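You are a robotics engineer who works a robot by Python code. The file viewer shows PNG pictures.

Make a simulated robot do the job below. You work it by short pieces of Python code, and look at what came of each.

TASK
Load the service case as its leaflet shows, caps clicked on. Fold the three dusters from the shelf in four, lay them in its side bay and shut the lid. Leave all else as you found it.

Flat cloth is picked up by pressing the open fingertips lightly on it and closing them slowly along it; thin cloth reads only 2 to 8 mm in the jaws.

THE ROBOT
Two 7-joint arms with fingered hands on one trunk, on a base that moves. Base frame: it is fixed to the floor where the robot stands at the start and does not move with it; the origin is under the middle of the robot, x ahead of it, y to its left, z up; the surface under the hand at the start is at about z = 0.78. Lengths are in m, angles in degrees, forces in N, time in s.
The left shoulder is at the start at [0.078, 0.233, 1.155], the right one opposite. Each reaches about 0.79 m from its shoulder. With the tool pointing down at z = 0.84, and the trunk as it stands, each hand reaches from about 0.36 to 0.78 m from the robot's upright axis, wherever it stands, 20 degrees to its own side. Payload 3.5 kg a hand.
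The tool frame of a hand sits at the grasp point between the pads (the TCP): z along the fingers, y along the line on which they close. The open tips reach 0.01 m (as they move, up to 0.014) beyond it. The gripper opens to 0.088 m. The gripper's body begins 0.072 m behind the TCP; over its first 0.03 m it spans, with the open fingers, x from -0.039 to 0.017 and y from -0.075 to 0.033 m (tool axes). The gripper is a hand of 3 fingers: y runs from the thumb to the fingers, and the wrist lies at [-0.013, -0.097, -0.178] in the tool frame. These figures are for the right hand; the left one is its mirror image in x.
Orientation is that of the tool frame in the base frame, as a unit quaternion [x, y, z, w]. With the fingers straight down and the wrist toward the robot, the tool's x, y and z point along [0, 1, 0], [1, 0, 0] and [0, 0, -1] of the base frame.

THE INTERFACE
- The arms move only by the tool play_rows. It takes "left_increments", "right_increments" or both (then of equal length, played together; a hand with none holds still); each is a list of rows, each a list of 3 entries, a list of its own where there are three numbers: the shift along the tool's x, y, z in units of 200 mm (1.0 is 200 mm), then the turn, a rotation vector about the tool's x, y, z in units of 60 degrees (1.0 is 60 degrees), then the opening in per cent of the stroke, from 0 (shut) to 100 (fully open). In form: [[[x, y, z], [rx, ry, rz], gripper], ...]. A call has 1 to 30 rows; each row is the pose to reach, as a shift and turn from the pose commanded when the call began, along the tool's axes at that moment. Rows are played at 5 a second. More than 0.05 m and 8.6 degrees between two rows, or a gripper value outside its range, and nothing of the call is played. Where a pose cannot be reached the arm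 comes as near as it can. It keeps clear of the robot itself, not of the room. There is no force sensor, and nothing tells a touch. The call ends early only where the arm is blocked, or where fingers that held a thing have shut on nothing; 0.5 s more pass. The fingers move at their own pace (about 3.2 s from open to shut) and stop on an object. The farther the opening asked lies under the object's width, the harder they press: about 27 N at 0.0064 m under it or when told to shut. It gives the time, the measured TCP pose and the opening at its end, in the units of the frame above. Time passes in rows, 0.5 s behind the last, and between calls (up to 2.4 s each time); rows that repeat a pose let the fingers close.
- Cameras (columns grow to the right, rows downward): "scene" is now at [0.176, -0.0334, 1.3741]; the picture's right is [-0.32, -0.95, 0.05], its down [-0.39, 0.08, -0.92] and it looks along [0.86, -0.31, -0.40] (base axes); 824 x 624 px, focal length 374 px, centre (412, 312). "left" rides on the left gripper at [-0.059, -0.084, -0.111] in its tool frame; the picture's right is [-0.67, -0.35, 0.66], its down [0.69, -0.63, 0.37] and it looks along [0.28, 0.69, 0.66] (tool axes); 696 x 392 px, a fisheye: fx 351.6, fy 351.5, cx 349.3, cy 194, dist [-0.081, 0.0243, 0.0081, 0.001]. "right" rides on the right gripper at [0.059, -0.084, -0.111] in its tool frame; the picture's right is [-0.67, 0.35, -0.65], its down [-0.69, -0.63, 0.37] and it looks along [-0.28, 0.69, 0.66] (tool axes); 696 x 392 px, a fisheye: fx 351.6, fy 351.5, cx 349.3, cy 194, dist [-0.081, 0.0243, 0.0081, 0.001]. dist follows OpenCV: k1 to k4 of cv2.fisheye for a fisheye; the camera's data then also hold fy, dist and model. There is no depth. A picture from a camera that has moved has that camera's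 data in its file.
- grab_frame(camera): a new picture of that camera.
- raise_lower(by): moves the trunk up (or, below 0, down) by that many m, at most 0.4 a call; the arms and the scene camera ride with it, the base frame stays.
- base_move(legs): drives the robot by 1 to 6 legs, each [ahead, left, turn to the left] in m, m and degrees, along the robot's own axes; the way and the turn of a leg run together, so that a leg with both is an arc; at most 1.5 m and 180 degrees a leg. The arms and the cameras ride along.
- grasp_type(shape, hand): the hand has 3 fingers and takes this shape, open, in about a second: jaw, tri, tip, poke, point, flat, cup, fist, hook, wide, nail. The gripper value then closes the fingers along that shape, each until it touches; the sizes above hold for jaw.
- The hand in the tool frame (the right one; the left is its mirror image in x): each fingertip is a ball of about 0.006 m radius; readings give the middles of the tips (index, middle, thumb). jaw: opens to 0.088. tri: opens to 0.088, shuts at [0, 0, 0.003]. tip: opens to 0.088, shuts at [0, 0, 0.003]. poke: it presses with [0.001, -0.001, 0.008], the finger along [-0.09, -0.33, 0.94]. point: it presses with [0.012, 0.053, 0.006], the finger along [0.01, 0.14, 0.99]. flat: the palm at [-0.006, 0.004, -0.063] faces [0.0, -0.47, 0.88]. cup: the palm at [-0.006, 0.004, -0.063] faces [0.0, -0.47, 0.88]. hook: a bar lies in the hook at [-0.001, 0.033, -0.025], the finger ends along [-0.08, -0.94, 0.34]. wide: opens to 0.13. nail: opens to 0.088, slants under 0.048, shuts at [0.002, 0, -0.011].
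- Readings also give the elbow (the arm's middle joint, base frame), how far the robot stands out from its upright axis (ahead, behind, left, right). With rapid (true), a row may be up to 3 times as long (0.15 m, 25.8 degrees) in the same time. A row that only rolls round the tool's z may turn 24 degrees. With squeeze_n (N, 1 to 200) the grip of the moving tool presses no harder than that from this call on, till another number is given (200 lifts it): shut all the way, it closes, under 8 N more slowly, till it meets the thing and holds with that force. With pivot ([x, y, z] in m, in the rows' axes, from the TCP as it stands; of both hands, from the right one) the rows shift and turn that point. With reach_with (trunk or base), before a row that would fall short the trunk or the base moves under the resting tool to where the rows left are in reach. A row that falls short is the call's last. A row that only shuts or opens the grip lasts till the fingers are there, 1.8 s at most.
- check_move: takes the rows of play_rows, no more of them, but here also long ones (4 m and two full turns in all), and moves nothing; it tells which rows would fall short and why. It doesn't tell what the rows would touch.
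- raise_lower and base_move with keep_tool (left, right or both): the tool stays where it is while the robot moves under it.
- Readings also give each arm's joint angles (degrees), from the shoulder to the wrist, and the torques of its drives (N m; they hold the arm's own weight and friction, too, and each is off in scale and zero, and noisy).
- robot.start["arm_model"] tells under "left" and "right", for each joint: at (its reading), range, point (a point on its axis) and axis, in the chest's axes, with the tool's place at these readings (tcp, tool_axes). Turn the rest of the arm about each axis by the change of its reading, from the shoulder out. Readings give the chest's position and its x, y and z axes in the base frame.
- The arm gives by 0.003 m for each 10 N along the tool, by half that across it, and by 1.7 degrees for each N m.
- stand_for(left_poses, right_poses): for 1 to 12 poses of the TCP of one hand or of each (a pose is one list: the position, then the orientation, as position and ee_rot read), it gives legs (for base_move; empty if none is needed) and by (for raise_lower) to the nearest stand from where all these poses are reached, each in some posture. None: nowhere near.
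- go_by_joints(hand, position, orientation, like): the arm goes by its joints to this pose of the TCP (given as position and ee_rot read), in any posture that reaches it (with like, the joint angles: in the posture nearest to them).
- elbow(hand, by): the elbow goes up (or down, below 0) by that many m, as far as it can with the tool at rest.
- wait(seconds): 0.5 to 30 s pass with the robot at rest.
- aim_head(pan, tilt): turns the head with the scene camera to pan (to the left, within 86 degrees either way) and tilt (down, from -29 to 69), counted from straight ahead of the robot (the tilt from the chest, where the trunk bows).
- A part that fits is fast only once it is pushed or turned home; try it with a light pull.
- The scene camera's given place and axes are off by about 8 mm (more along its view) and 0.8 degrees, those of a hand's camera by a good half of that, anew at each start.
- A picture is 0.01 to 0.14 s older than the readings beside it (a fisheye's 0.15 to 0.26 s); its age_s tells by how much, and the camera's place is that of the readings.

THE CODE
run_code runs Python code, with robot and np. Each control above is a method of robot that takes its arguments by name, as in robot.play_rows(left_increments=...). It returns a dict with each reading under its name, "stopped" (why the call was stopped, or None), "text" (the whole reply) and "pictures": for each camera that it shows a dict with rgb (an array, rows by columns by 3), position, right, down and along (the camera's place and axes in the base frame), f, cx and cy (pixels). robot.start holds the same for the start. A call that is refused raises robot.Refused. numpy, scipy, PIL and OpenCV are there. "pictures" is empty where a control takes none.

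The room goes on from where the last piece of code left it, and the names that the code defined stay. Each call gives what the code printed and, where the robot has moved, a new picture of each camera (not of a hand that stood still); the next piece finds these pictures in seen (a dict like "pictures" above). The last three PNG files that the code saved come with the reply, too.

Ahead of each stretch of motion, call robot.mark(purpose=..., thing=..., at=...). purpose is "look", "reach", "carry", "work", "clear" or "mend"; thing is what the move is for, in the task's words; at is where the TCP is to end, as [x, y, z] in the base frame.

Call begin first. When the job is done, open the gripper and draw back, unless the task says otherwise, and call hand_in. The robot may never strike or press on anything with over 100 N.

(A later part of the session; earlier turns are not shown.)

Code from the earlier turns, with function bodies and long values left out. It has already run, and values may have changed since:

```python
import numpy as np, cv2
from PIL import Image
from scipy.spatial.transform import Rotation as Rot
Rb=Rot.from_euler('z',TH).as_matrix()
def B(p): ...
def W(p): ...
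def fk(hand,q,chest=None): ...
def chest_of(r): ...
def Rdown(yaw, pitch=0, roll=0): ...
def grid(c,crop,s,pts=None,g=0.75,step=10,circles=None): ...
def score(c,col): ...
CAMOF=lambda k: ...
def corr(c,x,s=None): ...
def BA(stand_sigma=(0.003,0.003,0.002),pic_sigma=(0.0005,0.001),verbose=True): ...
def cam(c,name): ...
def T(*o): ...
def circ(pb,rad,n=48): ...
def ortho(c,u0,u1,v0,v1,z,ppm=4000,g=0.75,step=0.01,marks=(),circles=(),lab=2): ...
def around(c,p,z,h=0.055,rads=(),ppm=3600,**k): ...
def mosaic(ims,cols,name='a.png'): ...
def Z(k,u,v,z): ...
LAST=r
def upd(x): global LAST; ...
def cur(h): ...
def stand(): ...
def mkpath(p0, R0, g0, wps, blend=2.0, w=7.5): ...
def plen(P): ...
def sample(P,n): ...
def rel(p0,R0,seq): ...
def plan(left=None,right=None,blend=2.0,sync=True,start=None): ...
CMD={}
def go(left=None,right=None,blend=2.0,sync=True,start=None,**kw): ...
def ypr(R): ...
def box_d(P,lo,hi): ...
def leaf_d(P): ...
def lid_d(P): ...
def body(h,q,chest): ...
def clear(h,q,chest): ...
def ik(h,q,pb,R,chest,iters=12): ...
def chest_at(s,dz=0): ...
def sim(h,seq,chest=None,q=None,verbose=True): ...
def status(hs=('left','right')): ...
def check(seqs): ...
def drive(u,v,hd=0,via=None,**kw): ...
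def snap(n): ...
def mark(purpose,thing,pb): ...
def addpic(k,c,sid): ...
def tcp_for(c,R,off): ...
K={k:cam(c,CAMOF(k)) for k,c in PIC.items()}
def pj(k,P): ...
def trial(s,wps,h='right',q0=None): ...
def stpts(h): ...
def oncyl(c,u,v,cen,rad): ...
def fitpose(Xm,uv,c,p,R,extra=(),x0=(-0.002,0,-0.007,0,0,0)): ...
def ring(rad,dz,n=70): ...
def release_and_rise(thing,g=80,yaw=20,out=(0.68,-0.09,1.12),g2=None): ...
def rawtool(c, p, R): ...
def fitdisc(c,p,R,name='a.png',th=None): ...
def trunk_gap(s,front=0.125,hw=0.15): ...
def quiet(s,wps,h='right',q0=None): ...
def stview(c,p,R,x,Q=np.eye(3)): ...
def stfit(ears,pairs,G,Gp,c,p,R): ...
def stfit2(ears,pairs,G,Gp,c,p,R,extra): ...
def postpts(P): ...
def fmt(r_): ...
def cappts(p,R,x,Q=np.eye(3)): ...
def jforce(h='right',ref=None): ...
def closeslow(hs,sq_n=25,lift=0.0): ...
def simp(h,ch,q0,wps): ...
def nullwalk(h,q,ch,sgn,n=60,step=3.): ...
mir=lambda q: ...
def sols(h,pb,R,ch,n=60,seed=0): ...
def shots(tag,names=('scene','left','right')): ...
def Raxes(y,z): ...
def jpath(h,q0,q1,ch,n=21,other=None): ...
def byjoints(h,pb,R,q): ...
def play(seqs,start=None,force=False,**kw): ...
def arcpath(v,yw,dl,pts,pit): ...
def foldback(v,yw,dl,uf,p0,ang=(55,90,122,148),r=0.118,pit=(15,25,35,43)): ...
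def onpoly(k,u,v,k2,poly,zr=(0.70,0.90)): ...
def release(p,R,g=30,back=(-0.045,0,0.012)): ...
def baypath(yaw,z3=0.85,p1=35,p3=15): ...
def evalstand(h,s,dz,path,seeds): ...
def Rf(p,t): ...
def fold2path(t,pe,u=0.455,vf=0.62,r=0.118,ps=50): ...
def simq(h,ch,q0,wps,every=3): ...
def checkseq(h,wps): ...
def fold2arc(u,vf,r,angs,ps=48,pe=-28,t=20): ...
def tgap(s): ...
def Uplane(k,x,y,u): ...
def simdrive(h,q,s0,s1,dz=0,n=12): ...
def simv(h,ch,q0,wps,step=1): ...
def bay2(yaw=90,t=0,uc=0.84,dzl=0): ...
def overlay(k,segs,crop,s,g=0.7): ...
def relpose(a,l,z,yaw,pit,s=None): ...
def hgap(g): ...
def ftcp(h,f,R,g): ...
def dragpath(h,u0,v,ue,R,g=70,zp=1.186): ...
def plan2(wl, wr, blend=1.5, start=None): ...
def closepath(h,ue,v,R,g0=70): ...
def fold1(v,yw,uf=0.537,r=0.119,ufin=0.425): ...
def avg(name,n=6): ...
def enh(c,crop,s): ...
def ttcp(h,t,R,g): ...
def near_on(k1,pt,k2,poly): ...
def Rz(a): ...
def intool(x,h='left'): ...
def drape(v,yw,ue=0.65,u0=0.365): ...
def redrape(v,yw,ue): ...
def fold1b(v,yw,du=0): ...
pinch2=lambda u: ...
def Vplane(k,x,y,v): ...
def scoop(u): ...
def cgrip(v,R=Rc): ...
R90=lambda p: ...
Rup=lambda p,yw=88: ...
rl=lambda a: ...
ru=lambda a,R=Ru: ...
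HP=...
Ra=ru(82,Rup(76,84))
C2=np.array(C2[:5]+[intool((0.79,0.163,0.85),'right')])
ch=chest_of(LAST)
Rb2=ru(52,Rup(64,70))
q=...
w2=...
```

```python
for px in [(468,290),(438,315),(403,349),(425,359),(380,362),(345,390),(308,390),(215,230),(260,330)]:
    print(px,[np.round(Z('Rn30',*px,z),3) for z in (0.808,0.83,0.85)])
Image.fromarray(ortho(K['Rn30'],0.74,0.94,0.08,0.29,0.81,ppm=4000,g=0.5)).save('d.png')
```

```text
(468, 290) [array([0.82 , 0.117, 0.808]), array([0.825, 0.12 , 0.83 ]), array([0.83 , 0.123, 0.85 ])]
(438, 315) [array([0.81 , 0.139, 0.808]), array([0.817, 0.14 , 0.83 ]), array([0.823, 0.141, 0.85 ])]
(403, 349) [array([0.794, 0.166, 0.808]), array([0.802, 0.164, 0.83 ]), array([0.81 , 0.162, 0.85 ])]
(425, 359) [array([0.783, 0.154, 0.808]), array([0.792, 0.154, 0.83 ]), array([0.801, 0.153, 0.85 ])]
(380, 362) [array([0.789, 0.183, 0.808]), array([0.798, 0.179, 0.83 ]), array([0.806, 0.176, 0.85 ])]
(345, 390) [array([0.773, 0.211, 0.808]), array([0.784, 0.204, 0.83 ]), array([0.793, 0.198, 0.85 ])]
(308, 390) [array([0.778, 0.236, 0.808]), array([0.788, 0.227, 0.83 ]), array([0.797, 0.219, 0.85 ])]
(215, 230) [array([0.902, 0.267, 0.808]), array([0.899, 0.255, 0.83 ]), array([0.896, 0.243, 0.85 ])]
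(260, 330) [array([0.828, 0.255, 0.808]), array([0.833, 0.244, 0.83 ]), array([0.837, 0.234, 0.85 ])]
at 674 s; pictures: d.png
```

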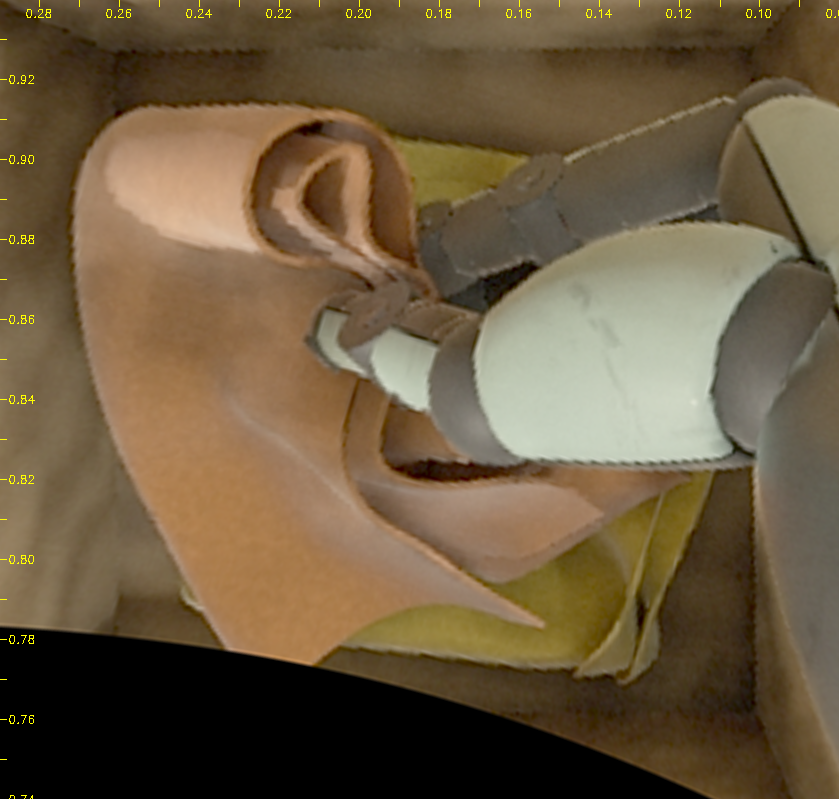

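```python
p,R=CMD['right'];y=(Rb.T@R)[:,1]
Rb3=ru(66,Rup(64,74))
w=[(p-y*0.003,R,14,0.01,2),(p-y*0.008,R,30,0.01,3),((0.862,0.170,0.888),ru(60,Rup(64,72)),32,0.008),((0.862,0.143,0.900),Rb3,32,0.010),((0.852,0.118,0.922),Rb3,32,0.012)]
q=LAST['right_joint angles'];HPo=HP+np.array([[0,0.01,0]]*2+[[0,0,0]]*4+[[0,0.013,0]])
for k in w:
    q,t=simp('right',chest_of(LAST),q,[k]);print(np.round(k[0],3),t);print('    hand',np.round(np.array(k[0])+HPo@(Rb.T@k[1]).T,3).tolist())
```

```text
[0.864 0.181 0.872] err 0.0000 ext 0.522 dq 0 margin J5 47 leaf 0.051 lid 0.060 shelf 0.071 table 0.123 case 0.023 q [  52   65  -66   67 -116   47  -59] elb [ 0.68 -0.15  1.15]
    hand [[0.9, 0.125, 0.858], [0.885, 0.109, 0.855], [0.866, 0.097, 0.879], [0.903, 0.116, 0.899], [0.861, 0.071, 0.892], [0.906, 0.093, 0.916], [0.88, 0.145, 0.854]]
[0.861 0.183 0.875] err 0.0000 ext 0.522 dq 0 margin J5 47 leaf 0.051 lid 0.061 shelf 0.069 table 0.123 case 0.023 q [  53   66  -67   68 -117   47  -58] elb [ 0.68 -0.15  1.15]
    hand [[0.897, 0.127, 0.862], [0.882, 0.111, 0.859], [0.863, 0.099, 0.882], [0.901, 0.118, 0.903], [0.858, 0.073, 0.895], [0.903, 0.096, 0.919], [0.877, 0.147, 0.857]]
[0.862 0.17  0.888] err 0.0001 ext 0.518 dq 3 margin J5 47 leaf 0.054 lid 0.063 shelf 0.057 table 0.127 case 0.027 q [  53   69  -67   71 -115   46  -67] elb [ 0.68 -0.17  1.16]
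    hand [[0.907, 0.119, 0.879], [0.894, 0.101, 0.876], [0.875, 0.087, 0.898], [0.908, 0.112, 0.921], [0.873, 0.061, 0.912], [0.913, 0.091, 0.938], [0.885, 0.136, 0.872]]
[0.862 0.143 0.9  ] err 0.0001 ext 0.510 dq 3 margin J5 49 leaf 0.066 lid 0.063 shelf 0.052 table 0.141 case 0.041 q [  51   75  -67   76 -112   44  -75] elb [ 0.69 -0.2   1.18]
    hand [[0.913, 0.098, 0.895], [0.903, 0.078, 0.891], [0.884, 0.062, 0.913], [0.913, 0.092, 0.937], [0.885, 0.036, 0.927], [0.919, 0.071, 0.955], [0.889, 0.111, 0.886]]
[0.852 0.118 0.922] err 0.0001 ext 0.497 dq 3 margin J5 52 leaf 0.081 lid 0.064 shelf 0.050 table 0.155 case 0.055 q [  49   82  -66   84 -112   44  -72] elb [ 0.68 -0.22  1.2 ]
    hand [[0.903, 0.073, 0.917], [0.893, 0.053, 0.913], [0.874, 0.037, 0.935], [0.903, 0.067, 0.959], [0.875, 0.011, 0.949], [0.909, 0.046, 0.977], [0.879, 0.086, 0.908]]
at 674 s; pictures: none, as the robot has not moved
```

```python
mark('clear','folded orange duster',w[-1][0])
x=go(right=w,blend=0.8,start={'right':CMD['right']})
status()
shots('n31',('scene','right'))
Image.fromarray(ortho(K['Rn31'],0.74,0.94,0.08,0.29,0.815,ppm=4000,g=0.5)).save('d.png')
Image.fromarray(grid(K['Rn31'],(120,80,500,392),3,g=0.55)).save('e.png')
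```

```text
t 677.8 stand [ 0.1626 -0.0701 55.5   ] travel [-0.292, 0.162] out [0.56, 0.26, 0.45, 0.58]
left [0.2964 0.4767 1.03  ] ypr [50.4 35.   0.1] gap 0.0317 elbow [-0.0636  0.2683  0.97  ] q [20.0, 30.7, -14.2, 126.1, 24.6, -76.0, 54.2]
   tips [[-0.0051, 0.0221, 0.0032], [0.0087, 0.0211, 0.0028], [0.0003, -0.0227, 0.0024]] {'leaf': 0.335, 'lid': 0.683, 'shelf': 0.573, 'table': 0.306, 'case': 0.496}
right [0.8516 0.1176 0.9223] ypr [-20.9 -34.6  37.1] gap 0.0275 elbow [ 0.6833 -0.226   1.205 ] q [49.1, 82.7, -66.0, 85.5, -112.8, 43.9, -71.4]
   tips [[0.0055, 0.0185, 0.0033], [-0.0093, 0.0204, 0.0037], [0.0006, -0.0216, 0.0022]] {'leaf': 0.093, 'lid': 0.082, 'shelf': 0.051, 'table': 0.178, 'case': 0.078}
at 678 s; pictures: scene, right, d.png, e.png
```

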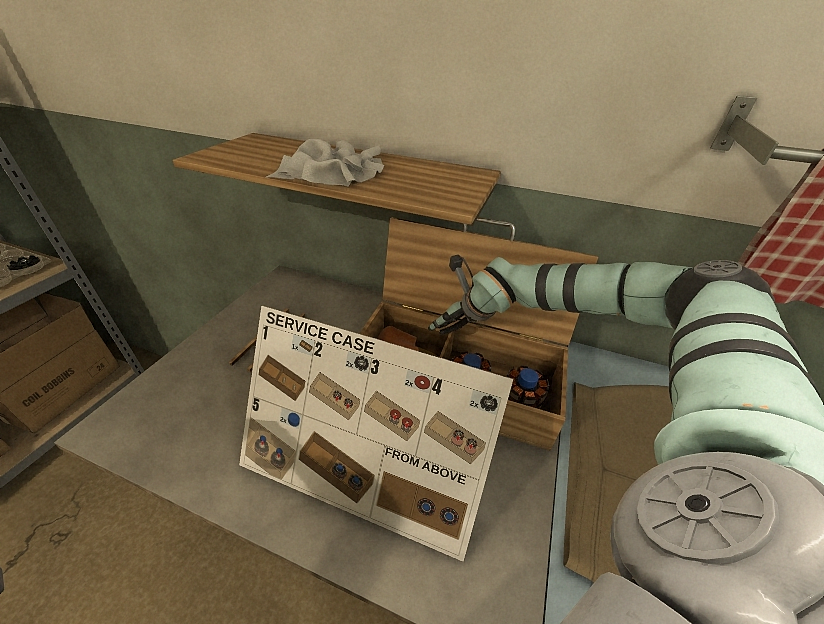

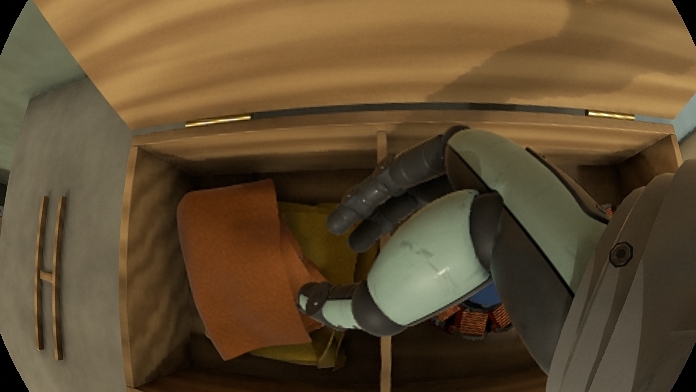

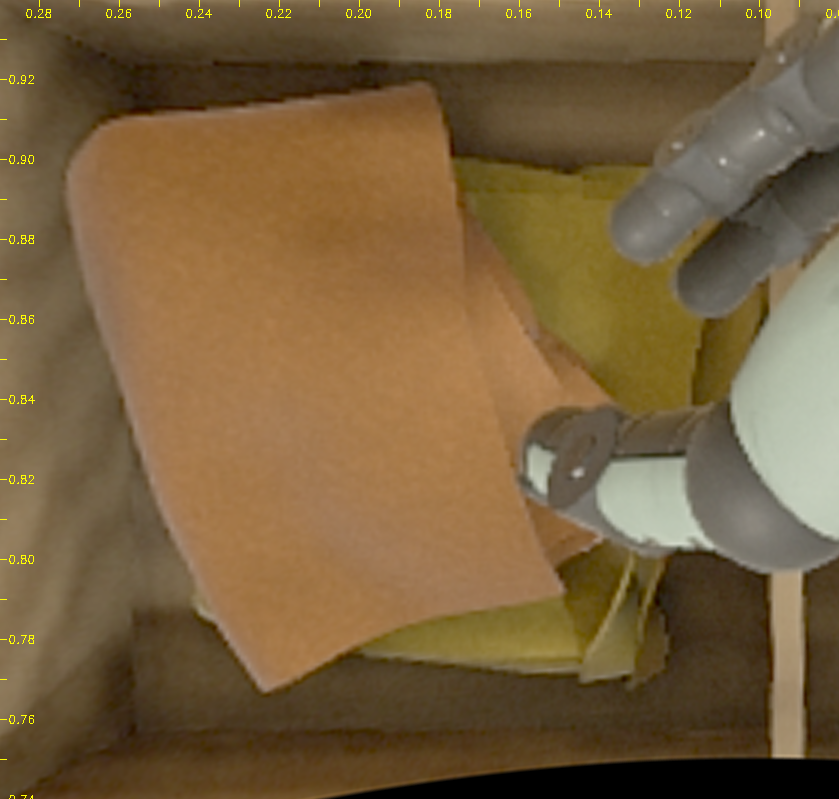

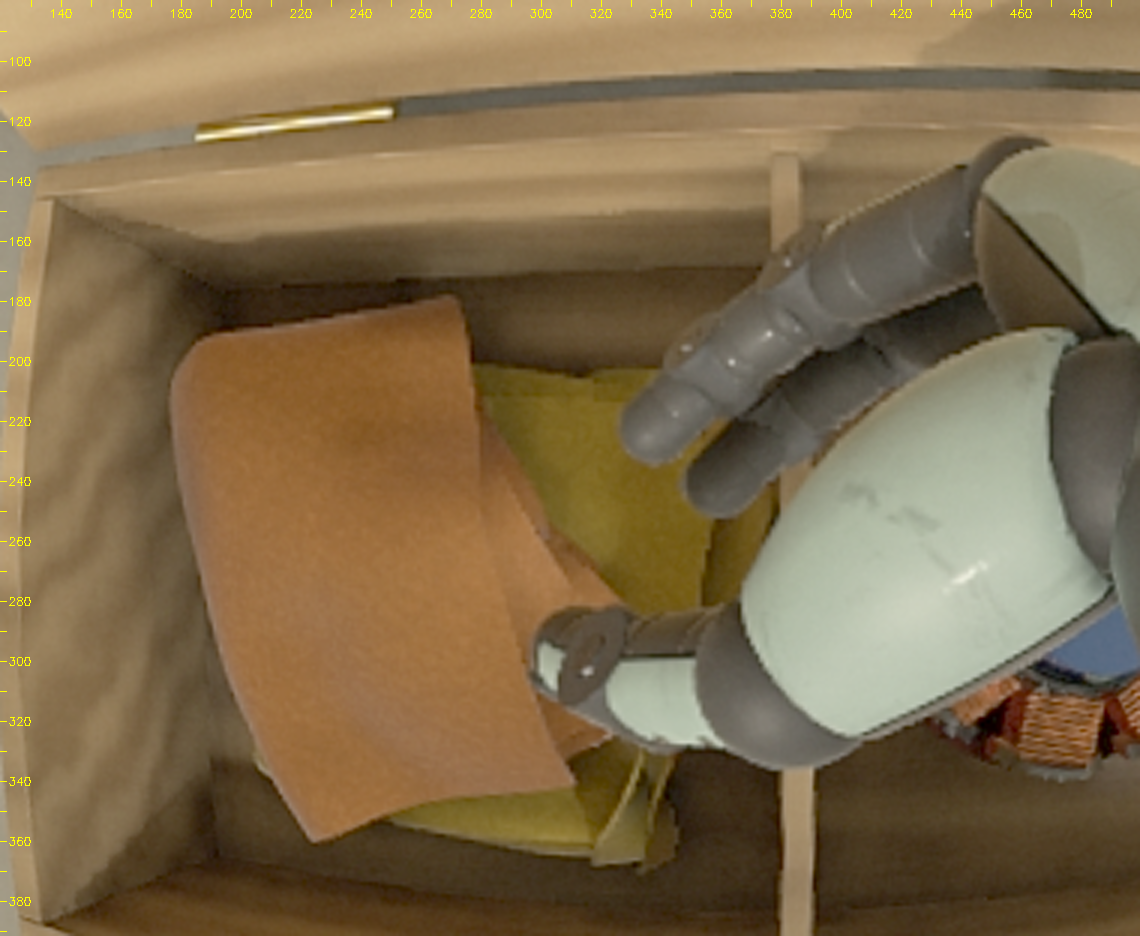

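```python
acc=np.mean([robot.grab_frame(camera='scene')['pictures']['scene']['rgb'].astype(float) for i in range(6)],0).astype(np.uint8)
c=dict(K['Cn31']);c['rgb']=acc
Image.fromarray(grid(c,(365,305,455,365),12,g=0.5)).save('d.png')
acc=np.mean([robot.grab_frame(camera='right')['pictures']['right']['rgb'].astype(float) for i in range(6)],0).astype(np.uint8)
c=dict(K['Rn31']);c['rgb']=acc
Image.fromarray(grid(c,(165,165,365,380),5,g=0.5)).save('e.png')
```

```text
at 678 s; pictures: d.png, e.png
```

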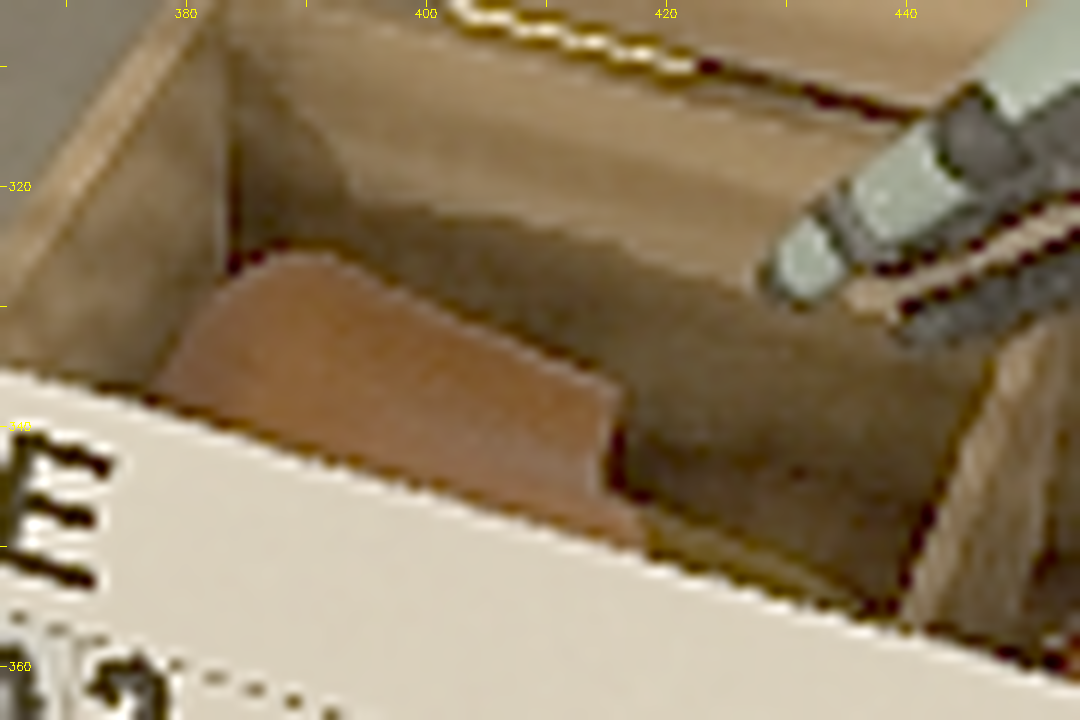

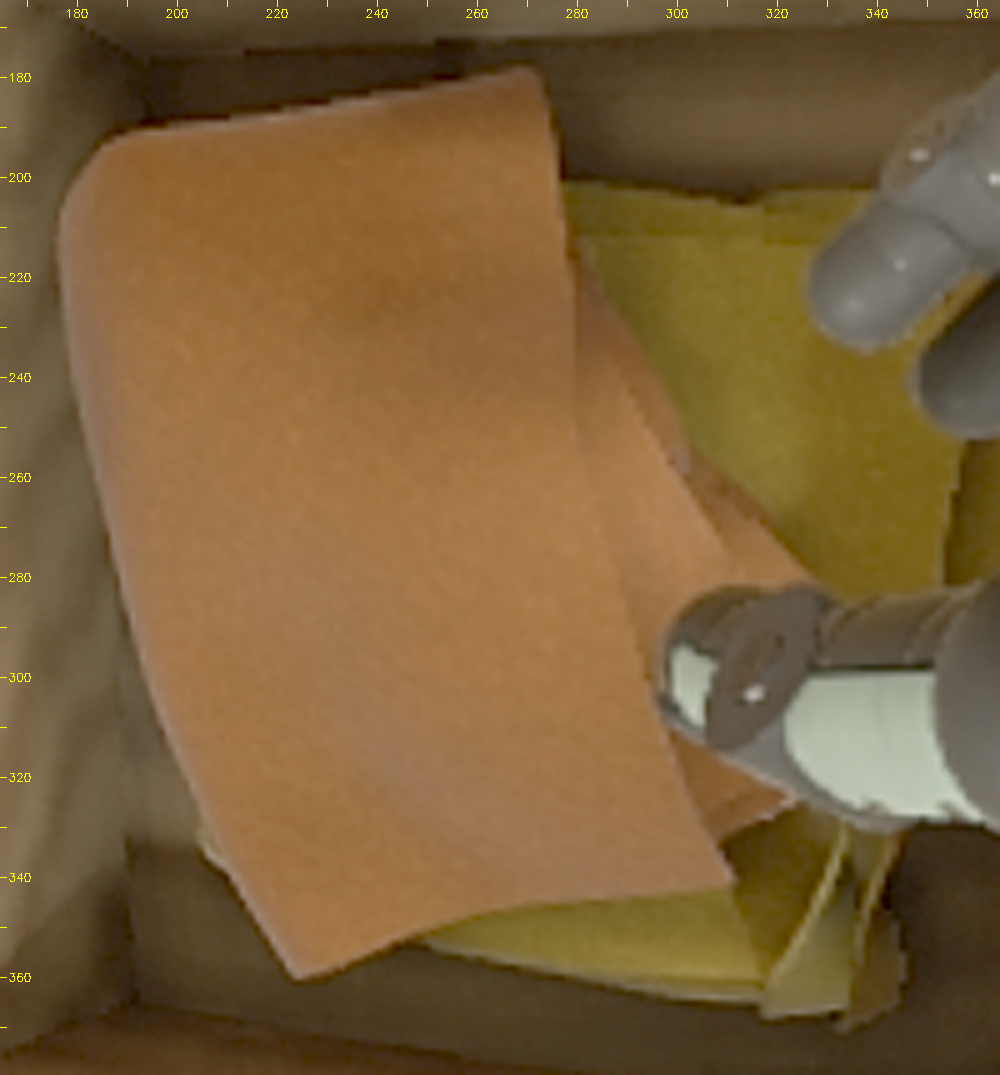

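```python
print('near fold top',T(('Cn31',415.5,336.5),('Rn31',271,180)))
print('far fold top',T(('Cn31',388,325.5),('Rn31',186,198)))
print('near edge',near_on('Cn31',(415,345),'Rn31',[(273,180),(279,215),(281,260),(295,300)]))
print('L2 edge',near_on('Cn31',(418,349.5),'Rn31',[(281,222),(296,255),(310,277)]))
print('far edge',near_on('Cn31',(378,337),'Rn31',[(177,210),(183,260),(196,305),(224,360)]))
print(B(np.array(K['Rn31']['position'])))
mosaic([grid(K['Cn20'],(395,280,490,360),5,g=0.6),grid(K['Cn24'],(370,270,465,350),5,g=0.6),grid(K['Cn25'],(370,265,465,355),5,g=0.6),grid(K['Cn29'],(360,285,455,365),5,g=0.6)],2,'d.png')
```

```text
near fold top (array([0.9178, 0.1847, 0.8152]), array([0.0019, 0.0019]))
far fold top (array([0.8993, 0.2494, 0.8427]), array([0.0033, 0.0033]))
near edge (np.float64(0.0), array([0.9061, 0.1829, 0.7988]), array([276.15 , 198.375]))
L2 edge (np.float64(0.0), array([0.8688, 0.1633, 0.8247]), array([289.25, 240.15]))
far edge (np.float64(0.0001), array([0.8866, 0.2733, 0.8109]), array([178.05, 218.75]))
[0.8464 0.0947 1.0736]
at 678 s; pictures: d.png
```

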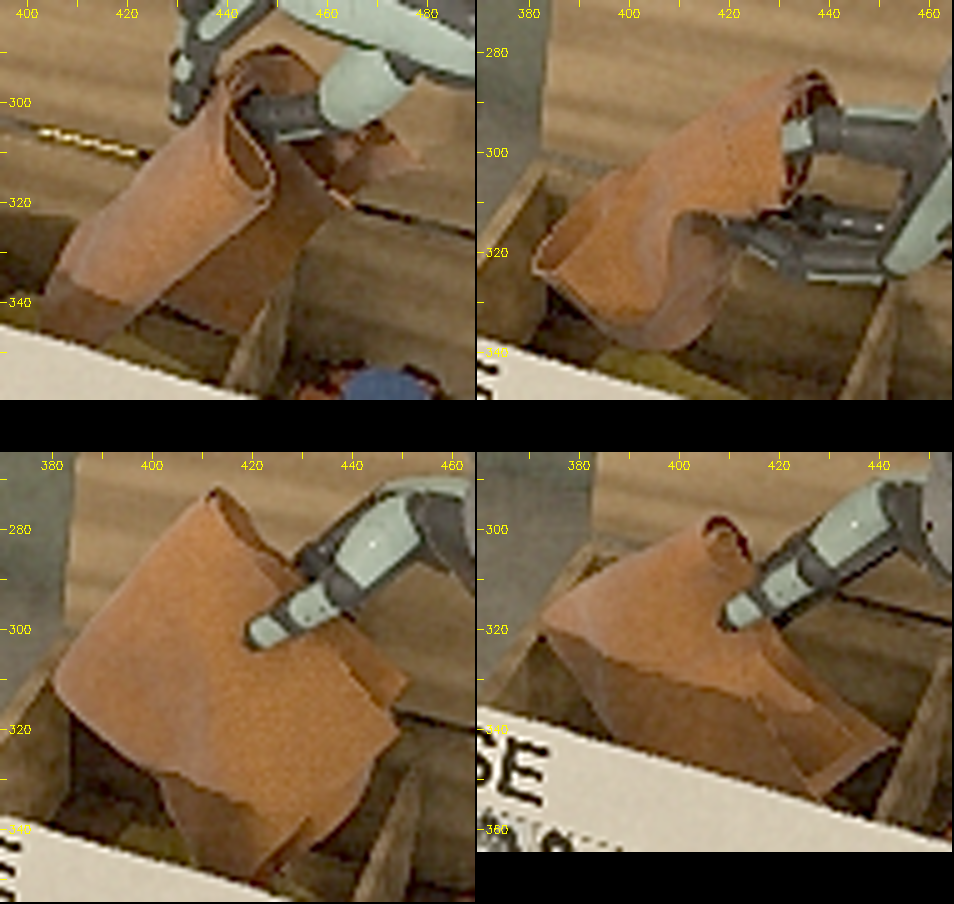

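```python
ch=chest_of(LAST);q0=LAST['right_joint angles']
for name,R in {'cur':CMD['right'][1],'A':Raxes((0.95,0.0,-0.2),(-0.2,0.5,-0.84)),'B':Raxes((0.8,-0.4,-0.4),(-0.12,0.6,-0.79)),'C':Raxes((0.9,-0.2,-0.35),(-0.25,0.55,-0.8))}.items():
    w=[((0.862,0.20,0.895),R,0,0.014),((0.866,0.248,0.87),R,0,0.01),((0.866,0.25,0.842),R,0,0.006),((0.864,0.225,0.832),R,0,0.006),((0.862,0.195,0.822),R,0,0.006)]
    print(name,simp('right',ch,q0,w)[1]);print('    hand',np.round(np.array(w[-1][0])+HP@(Rb.T@R).T,3).tolist())
```

```text
cur err 0.0001 ext 0.571 dq 4 margin J4 38 leaf 0.007 lid 0.041 shelf 0.040 table 0.075 case -0.025 q [  51   56  -67   53 -111   40  -82] elb [ 0.67 -0.12  1.12]
    hand [[0.905, 0.153, 0.822], [0.895, 0.133, 0.819], [0.884, 0.114, 0.835], [0.913, 0.144, 0.859], [0.885, 0.088, 0.849], [0.919, 0.123, 0.877], [0.879, 0.167, 0.816]]
A err 0.0002 ext 0.564 dq 3 margin J5 37 leaf 0.013 lid 0.044 shelf 0.041 table 0.083 case -0.017 q [  54   58  -73   58 -127   34  -92] elb [ 0.67 -0.12  1.13]
    hand [[0.914, 0.175, 0.846], [0.914, 0.153, 0.844], [0.905, 0.133, 0.86], [0.91, 0.174, 0.884], [0.91, 0.112, 0.88], [0.916, 0.16, 0.907], [0.889, 0.177, 0.828]]
B err 0.0002 ext 0.570 dq 4 margin J5 36 leaf 0.012 lid 0.052 shelf 0.035 table 0.084 case -0.016 q [  56   55  -73   56 -128   50  -71] elb [ 0.67 -0.1   1.13]
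    hand [[0.903, 0.153, 0.835], [0.893, 0.133, 0.834], [0.88, 0.118, 0.852], [0.907, 0.151, 0.872], [0.879, 0.095, 0.87], [0.911, 0.134, 0.895], [0.879, 0.166, 0.823]]
C err 0.0002 ext 0.575 dq 4 margin J4 35 leaf 0.012 lid 0.040 shelf 0.033 table 0.084 case -0.016 q [  55   55  -72   52 -116   43  -94] elb [ 0.67 -0.11  1.12]
    hand [[0.912, 0.165, 0.836], [0.908, 0.143, 0.835], [0.899, 0.125, 0.853], [0.916, 0.164, 0.874], [0.903, 0.103, 0.871], [0.923, 0.148, 0.896], [0.886, 0.172, 0.823]]
at 678 s; pictures: none, as the robot has not moved
```

```python
R0=R90(26)
back=[((0.84,0.125,0.95),rl(225),20,0.014),((0.83,0.135,0.965),rl(180),10,0.02),((0.815,0.14,0.975),rl(135),0,0.02),((0.812,0.14,0.975),rl(90),0,0.02),((0.825,0.15,0.965),rl(45),0,0.02),((0.845,0.17,0.94),R0,0,0.02)]
q1,t=simp('right',ch,q0,back);print(t)
for yw,p in [(88,25),(88,18),(95,22),(80,20),(100,25)]:
    R=Rdown(yw,p)
    w=[((0.862,0.22,0.895),R,0,0.014),((0.866,0.248,0.87),R,0,0.01),((0.866,0.25,0.842),R,0,0.006),((0.864,0.225,0.832),R,0,0.006),((0.862,0.198,0.824),R,0,0.006)]
    print(yw,p,simp('right',ch,q1,w)[1])
    print('    ',np.round(np.array(w[-1][0])+np.array([[0,-0.075,-0.072],[0,-0.044,-0.06],[0.059,-0.084,-0.111]])@(Rb.T@R).T,3).tolist())
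print(stand(),np.round(B(fk('right',q1,ch)[2][1]),3))
```

```text
err 0.0002 ext 0.521 dq 15 margin J5 55 leaf 0.095 lid 0.054 shelf 0.052 table 0.174 case 0.074 q [ 54  76 -76  67  -6  32  73] elb [ 0.69 -0.19  1.19]
88 25 err 0.0147 ext 0.590 dq 12 margin J4 9 leaf -0.031 lid 0.015 shelf 0.070 table 0.080 case -0.020 q [ 54  42 -74  11 -16  60  57] elb [ 0.63 -0.06  1.08]
     [[0.859, 0.1, 0.858], [0.86, 0.133, 0.86], [0.799, 0.077, 0.889]]
88 18 err 0.0139 ext 0.590 dq 11 margin J4 9 leaf -0.021 lid 0.020 shelf 0.065 table 0.087 case -0.013 q [ 56  46 -79  20 -19  52  68] elb [ 0.65 -0.07  1.1 ]
     [[0.859, 0.104, 0.869], [0.86, 0.138, 0.867], [0.799, 0.086, 0.904]]
95 22 err 0.0290 ext 0.590 dq 18 margin J4 9 leaf -0.010 lid 0.015 shelf 0.069 table 0.093 case -0.007 q [ 53  46 -68  19 -28  61  60] elb [ 0.65 -0.08  1.09]
     [[0.87, 0.102, 0.863], [0.868, 0.135, 0.863], [0.814, 0.074, 0.895]]
80 20 err 0.0002 ext 0.586 dq 4 margin J4 22 leaf -0.005 lid 0.037 shelf 0.068 table 0.085 case -0.015 q [ 53  55 -79  40  -6  31  73] elb [ 0.66 -0.11  1.11]
     [[0.845, 0.104, 0.866], [0.851, 0.137, 0.865], [0.784, 0.093, 0.9]]
100 25 err 0.0416 ext 0.590 dq 19 margin J4 1 leaf -0.026 lid 0.012 shelf 0.070 table 0.098 case -0.002 q [ 56  39 -68   3 -32  77  49] elb [ 0.63 -0.05  1.09]
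     [[0.879, 0.101, 0.858], [0.873, 0.134, 0.86], [0.825, 0.067, 0.889]]
[ 0.1626 -0.0701 55.5   ] [ 0.388 -0.166  1.221]
at 678 s; pictures: none, as the robot has not moved
```

```python
RB=Raxes((0.8,-0.4,-0.4),(-0.12,0.6,-0.79))
RD=Raxes((0.55,-0.6,-0.55),(-0.05,0.68,-0.73))
def dragw(R,u=0.85): return [((u,0.20,0.895),R,0,0.014),((u,0.24,0.87),R,0,0.01),((u,0.243,0.842),R,0,0.006),((u,0.22,0.832),R,0,0.006),((u,0.195,0.824),R,0,0.006)]
for s in [(0.1626,-0.07,55.5),(0.185,-0.07,55.5),(0.18,-0.09,65),(0.175,-0.12,75),(0.17,-0.15,85),(0.20,-0.03,40)]:
    for dz in (0.08,0.12):
        c=chest_at(s,dz);q,e=ik('right',q0,*cur('right'),c,40)
        print(s,dz,'tgap %.3f'%tgap(s),np.round(B(fk('right',q,c)[2][1]),3))
        for R in (RB,RD): print('     ',simp('right',c,q,dragw(R))[1])
```

```text
(0.1626, -0.07, 55.5) 0.08 tgap 0.047 [ 0.387 -0.169  1.299]
      err 0.0002 ext 0.588 dq 5 margin J4 18 leaf 0.007 lid 0.064 shelf 0.038 table 0.086 case -0.014 q [  52   43  -73   38 -124   39  -74] elb [ 0.64 -0.07  1.16]
      err 0.0055 ext 0.590 dq 9 margin J4 9 leaf 0.005 lid 0.066 shelf 0.035 table 0.086 case -0.014 q [  54   40  -71   32 -115   46  -68] elb [ 0.63 -0.06  1.16]
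(0.1626, -0.07, 55.5) 0.12 tgap 0.047 [ 0.387 -0.169  1.338]
      err 0.0274 ext 0.590 dq 15 margin J4 9 leaf 0.000 lid 0.068 shelf 0.038 table 0.089 case -0.011 q [ 55  29 -90  11 -86  30 -95] elb [ 0.59 -0.02  1.17]
      err 0.0345 ext 0.590 dq 14 margin J4 9 leaf 0.012 lid 0.078 shelf 0.035 table 0.086 case -0.014 q [ 55  34 -91  20 -88  37 -74] elb [ 0.61 -0.04  1.18]
(0.185, -0.07, 55.5) 0.08 tgap 0.024 [ 0.409 -0.169  1.299]
      err 0.0001 ext 0.574 dq 4 margin J5 29 leaf 0.027 lid 0.064 shelf 0.038 table 0.086 case -0.014 q [  51   46  -74   49 -133   42  -63] elb [ 0.67 -0.09  1.16]
      err 0.0002 ext 0.581 dq 4 margin J4 29 leaf 0.027 lid 0.066 shelf 0.035 table 0.086 case -0.014 q [  52   45  -71   44 -125   49  -56] elb [ 0.66 -0.08  1.16]
(0.185, -0.07, 55.5) 0.12 tgap 0.024 [ 0.409 -0.169  1.338]
      err 0.0042 ext 0.590 dq 8 margin J4 9 leaf 0.009 lid 0.064 shelf 0.038 table 0.086 case -0.014 q [  50   37  -74   31 -124   35  -73] elb [ 0.64 -0.06  1.17]
      err 0.0151 ext 0.590 dq 9 margin J4 9 leaf 0.013 lid 0.066 shelf 0.035 table 0.086 case -0.014 q [  53   33  -78   22 -106   40  -69] elb [ 0.63 -0.04  1.17]
(0.18, -0.09, 65) 0.08 tgap 0.035 [ 0.417 -0.153  1.297]
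      err 0.0002 ext 0.558 dq 4 margin J5 29 leaf 0.040 lid 0.064 shelf 0.038 table 0.086 case -0.014 q [  44   58  -72   57 -135   41  -55] elb [ 0.69 -0.09  1.17]
      err 0.0002 ext 0.565 dq 4 margin J5 37 leaf 0.042 lid 0.067 shelf 0.035 table 0.086 case -0.014 q [  44   56  -69   53 -125   46  -48] elb [ 0.68 -0.08  1.17]
(0.18, -0.09, 65) 0.12 tgap 0.035 [ 0.417 -0.154  1.337]
      err 0.0002 ext 0.579 dq 4 margin J5 29 leaf 0.032 lid 0.064 shelf 0.038 table 0.086 case -0.014 q [  43   49  -72   43 -130   35  -60] elb [ 0.66 -0.07  1.18]
      err 0.0002 ext 0.586 dq 4 margin J4 23 leaf 0.031 lid 0.066 shelf 0.035 table 0.086 case -0.014 q [  44   47  -68   39 -119   41  -56] elb [ 0.66 -0.06  1.18]
(0.175, -0.12, 75) 0.08 tgap 0.052 [ 0.419 -0.144  1.295]
      err 0.0002 ext 0.551 dq 4 margin J5 31 leaf 0.048 lid 0.064 shelf 0.038 table 0.086 case -0.014 q [  37   66  -70   60 -133   38  -48] elb [ 0.7  -0.08  1.19]
      err 0.0002 ext 0.558 dq 5 margin J5 42 leaf 0.051 lid 0.067 shelf 0.035 table 0.086 case -0.014 q [  37   65  -68   57 -120   42  -43] elb [ 0.69 -0.08  1.19]
(0.175, -0.12, 75) 0.12 tgap 0.052 [ 0.419 -0.145  1.335]
      err 0.0002 ext 0.572 dq 4 margin J5 32 leaf 0.040 lid 0.064 shelf 0.038 table 0.086 case -0.014 q [  36   58  -71   48 -128   32  -52] elb [ 0.67 -0.06  1.2 ]
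      err 0.0002 ext 0.578 dq 5 margin J4 32 leaf 0.042 lid 0.066 shelf 0.035 table 0.086 case -0.014 q [  37   57  -68   44 -115   38  -50] elb [ 0.67 -0.06  1.19]
(0.17, -0.15, 85) 0.08 tgap 0.074 [ 0.415 -0.135  1.294]
      err 0.0002 ext 0.548 dq 5 margin J5 38 leaf 0.052 lid 0.064 shelf 0.038 table 0.086 case -0.014 q [  30   74  -72   61 -126   31  -41] elb [ 0.7  -0.06  1.21]
      err 0.0002 ext 0.555 dq 5 margin J5 40 leaf 0.056 lid 0.066 shelf 0.033 table 0.086 case -0.014 q [  30   73  -71   58 -109   35  -39] elb [ 0.69 -0.06  1.21]
(0.17, -0.15, 85) 0.12 tgap 0.074 [ 0.414 -0.136  1.334]
      err 0.0002 ext 0.569 dq 4 margin J5 34 leaf 0.045 lid 0.064 shelf 0.038 table 0.086 case -0.014 q [  30   66  -74   49 -120   26  -45] elb [ 0.68 -0.04  1.21]
      err 0.0002 ext 0.576 dq 5 margin J4 35 leaf 0.047 lid 0.066 shelf 0.032 table 0.086 case -0.014 q [  30   65  -72   45 -103   31  -46] elb [ 0.67 -0.04  1.21]
(0.2, -0.03, 40) 0.08 tgap 0.011 [ 0.391 -0.183  1.301]
      err 0.0050 ext 0.590 dq 9 margin J4 9 leaf -0.001 lid 0.064 shelf 0.038 table 0.086 case -0.014 q [  60   27  -77   33 -127   41  -78] elb [ 0.63 -0.07  1.15]
      err 0.0177 ext 0.590 dq 11 margin J4 9 leaf 0.003 lid 0.066 shelf 0.035 table 0.086 case -0.014 q [  63   23  -83   24 -109   45  -72] elb [ 0.62 -0.05  1.16]
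(0.2, -0.03, 40) 0.12 tgap 0.011 [ 0.391 -0.183  1.341]
      err 0.0370 ext 0.590 dq 16 margin J4 9 leaf 0.005 lid 0.073 shelf 0.038 table 0.088 case -0.012 q [  61   19 -104   17  -90   29  -85] elb [ 0.6  -0.04  1.17]
      err 0.0435 ext 0.590 dq 15 margin J4 9 leaf 0.009 lid 0.080 shelf 0.035 table 0.086 case -0.014 q [ 61  20 -97  19 -92  38 -72] elb [ 0.61 -0.05  1.18]
at 678 s; pictures: none, as the robot has not moved
```

```python
s1=(0.18,-0.105,72);c=chest_at(s1,0);q,e=ik('right',q0,*cur('right'),c,40);print(np.round(q),e,tgap(s1),np.round(B(fk('right',q,c)[2][1]),3))
for R in (RB,RD):
    for u in (0.85,0.865): print('     ',simp('right',c,q,dragw(R,u))[1])
for R in (RB,RD): print(np.round(np.array([0.86,0.195,0.824])+HP@(Rb.T@R).T,3).tolist())
print(simdrive('left',LAST['left_joint angles'],stand(),s1))
print(min(tgap(np.array(stand())*(1-t)+np.array(s1)*t) for t in np.linspace(0,1,11)))
```

```text
[  31.  103.  -66.   97. -111.   27.  -50.] 0.00011785805956135709 0.04289237676031937 [ 0.423 -0.14   1.216]
      err 0.0001 ext 0.510 dq 5 margin J5 28 leaf 0.054 lid 0.064 shelf 0.038 table 0.086 case -0.014 q [  40   77  -68   78 -136   48  -49] elb [ 0.72 -0.11  1.16]
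      err 0.0001 ext 0.521 dq 5 margin J5 32 leaf 0.057 lid 0.049 shelf 0.035 table 0.086 case -0.014 q [  41   76  -68   74 -132   47  -53] elb [ 0.72 -0.11  1.16]
      err 0.0001 ext 0.519 dq 6 margin J5 39 leaf 0.057 lid 0.067 shelf 0.035 table 0.086 case -0.014 q [  41   76  -66   75 -125   52  -40] elb [ 0.72 -0.11  1.16]
      err 0.0002 ext 0.530 dq 6 margin J5 42 leaf 0.059 lid 0.052 shelf 0.031 table 0.086 case -0.014 q [  41   75  -66   71 -122   52  -44] elb [ 0.72 -0.1   1.16]
[[0.901, 0.153, 0.837], [0.891, 0.133, 0.836], [0.878, 0.118, 0.854], [0.905, 0.151, 0.874], [0.877, 0.095, 0.872], [0.909, 0.134, 0.897], [0.877, 0.166, 0.825]]
[[0.887, 0.141, 0.827], [0.871, 0.126, 0.827], [0.857, 0.113, 0.847], [0.896, 0.134, 0.863], [0.851, 0.09, 0.864], [0.898, 0.115, 0.884], [0.867, 0.162, 0.82]]
({'leaf': 0.335, 'lid': 0.683, 'shelf': 0.573, 'table': 0.306, 'case': 0.496, 'cloth-leaf': 0.264, 'trunk': 0.043}, array([0.152, 0.455, 1.033]))
0.04241508399977012
at 678 s; pictures: none, as the robot has not moved
```

```python
mark('mend','folded orange duster',(0.868,0.243,0.865))
x=drive(*s1,keep_tool='right');print(x.get('stopped'))
for h in ('left','right'): CMD[h]=cur(h)
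RE=Raxes((0.8,-0.45,-0.35),(-0.10,0.52,-0.85))
w=[((0.864,0.19,0.895),Rot.from_matrix(np.array([CMD['right'][1],RE,RE])).mean().as_matrix(),0,0.016),((0.868,0.243,0.868),RE,0,0.012)]
wd=[((0.868,0.244,0.842),RE,0,0.006),((0.867,0.222,0.834),RE,0,0.005),((0.865,0.200,0.826),RE,0,0.005)]
print(simp('right',chest_of(LAST),LAST['right_joint angles'],w+wd)[1]);checkseq('right',w+wd)
print(np.round(np.array(wd[-1][0])+HP@(Rb.T@RE).T,3).tolist())
status()
```

```text
None
err 0.0001 ext 0.531 dq 6 margin J5 31 leaf 0.056 lid 0.053 shelf 0.033 table 0.093 case -0.007 q [  46   73  -71   71 -133   56  -58] elb [ 0.72 -0.09  1.16]
every row is in reach
[[0.906, 0.159, 0.843], [0.895, 0.139, 0.844], [0.882, 0.126, 0.864], [0.909, 0.16, 0.881], [0.879, 0.105, 0.884], [0.912, 0.146, 0.905], [0.882, 0.171, 0.83]]
t 681.0 stand [ 0.1842 -0.1004 71.7   ] travel [-0.292, 0.163] out [0.56, 0.26, 0.45, 0.63]
left [0.1563 0.4571 1.0302] ypr [66.7 35.   0. ] gap 0.0317 elbow [-0.1308  0.1578  0.97  ] q [20.0, 30.7, -14.2, 126.0, 24.6, -76.0, 54.2]
   tips [[-0.0051, 0.0221, 0.0032], [0.0087, 0.0211, 0.0028], [0.0003, -0.0227, 0.0024]] {'leaf': 0.42, 'lid': 0.777, 'shelf': 0.671, 'table': 0.36, 'case': 0.587}
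right [0.8531 0.1147 0.9217] ypr [-21.2 -34.8  37. ] gap 0.0275 elbow [ 0.7139 -0.1981  1.271 ] q [30.8, 103.5, -65.9, 97.8, -110.4, 26.6, -49.4]
   tips [[0.0055, 0.0185, 0.0033], [-0.0093, 0.0204, 0.0037], [0.0006, -0.0216, 0.0022]] {'leaf': 0.1, 'lid': 0.079, 'shelf': 0.053, 'table': 0.177, 'case': 0.077}
at 681 s; pictures: scene, right, left
```

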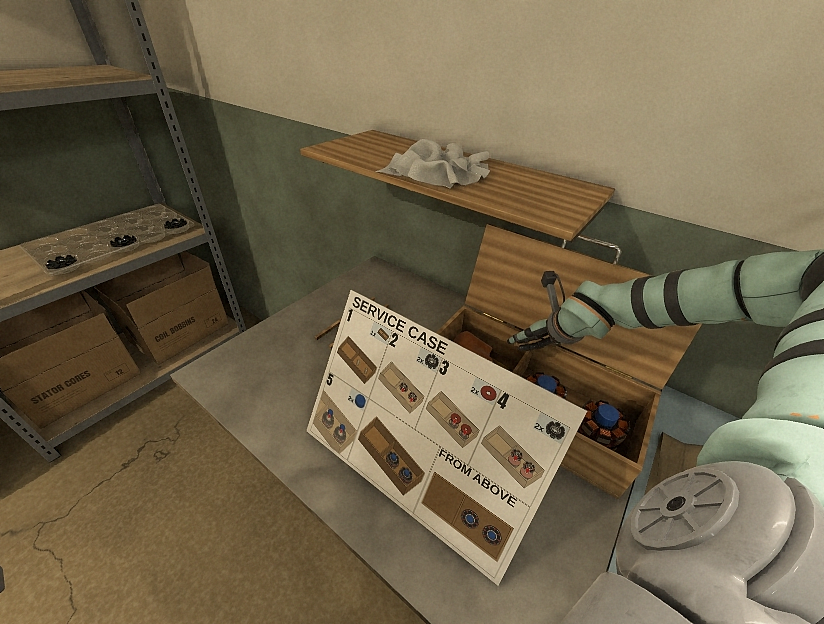

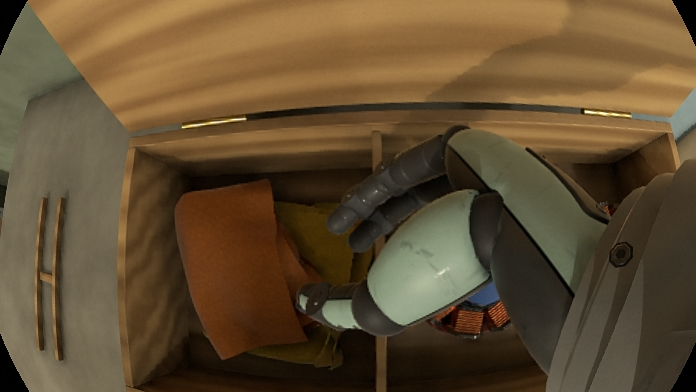

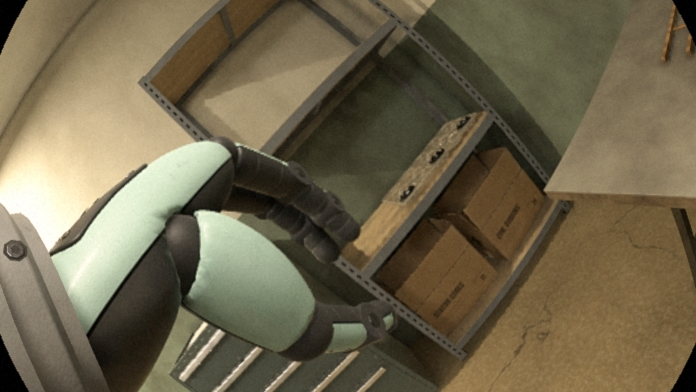

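```python
x=go(right=w,blend=1.5)
status()
shots('n32',('scene','right'))
Image.fromarray(grid(K['Rn32'],(200,120,520,392),4,g=0.5)).save('e.png')
Image.fromarray(grid(K['Cn32'],(430,300,540,380),9,g=0.5)).save('d.png')
print(B(np.array(K['Rn32']['position'])))
```

```text
t 683.8 stand [ 0.1842 -0.1004 71.7   ] travel [-0.292, 0.163] out [0.57, 0.26, 0.45, 0.59]
left [0.1563 0.4575 1.03  ] ypr [66.7 35.   0. ] gap 0.0317 elbow [-0.1307  0.1568  0.97  ] q [20.0, 30.7, -14.2, 126.2, 24.6, -76.1, 54.2]
   tips [[-0.0051, 0.0221, 0.0032], [0.0087, 0.0211, 0.0028], [0.0003, -0.0227, 0.0024]] {'leaf': 0.42, 'lid': 0.777, 'shelf': 0.671, 'table': 0.361, 'case': 0.587}
right [0.8676 0.2435 0.8683] ypr [-28.9 -21.7  24.1] gap 0.0 elbow [ 0.7137 -0.0636  1.1731] q [53.0, 72.2, -70.8, 68.2, -131.7, 62.8, -64.2]
   tips [[0.0063, 0.0034, 0.0052], [-0.0093, 0.0019, 0.0035], [-0.0008, -0.0025, 0.0019]] {'leaf': 0.071, 'lid': 0.067, 'shelf': 0.054, 'table': 0.137, 'case': 0.037}
[0.8444 0.2631 1.018 ]
at 684 s; pictures: scene, right, e.png, d.png
```

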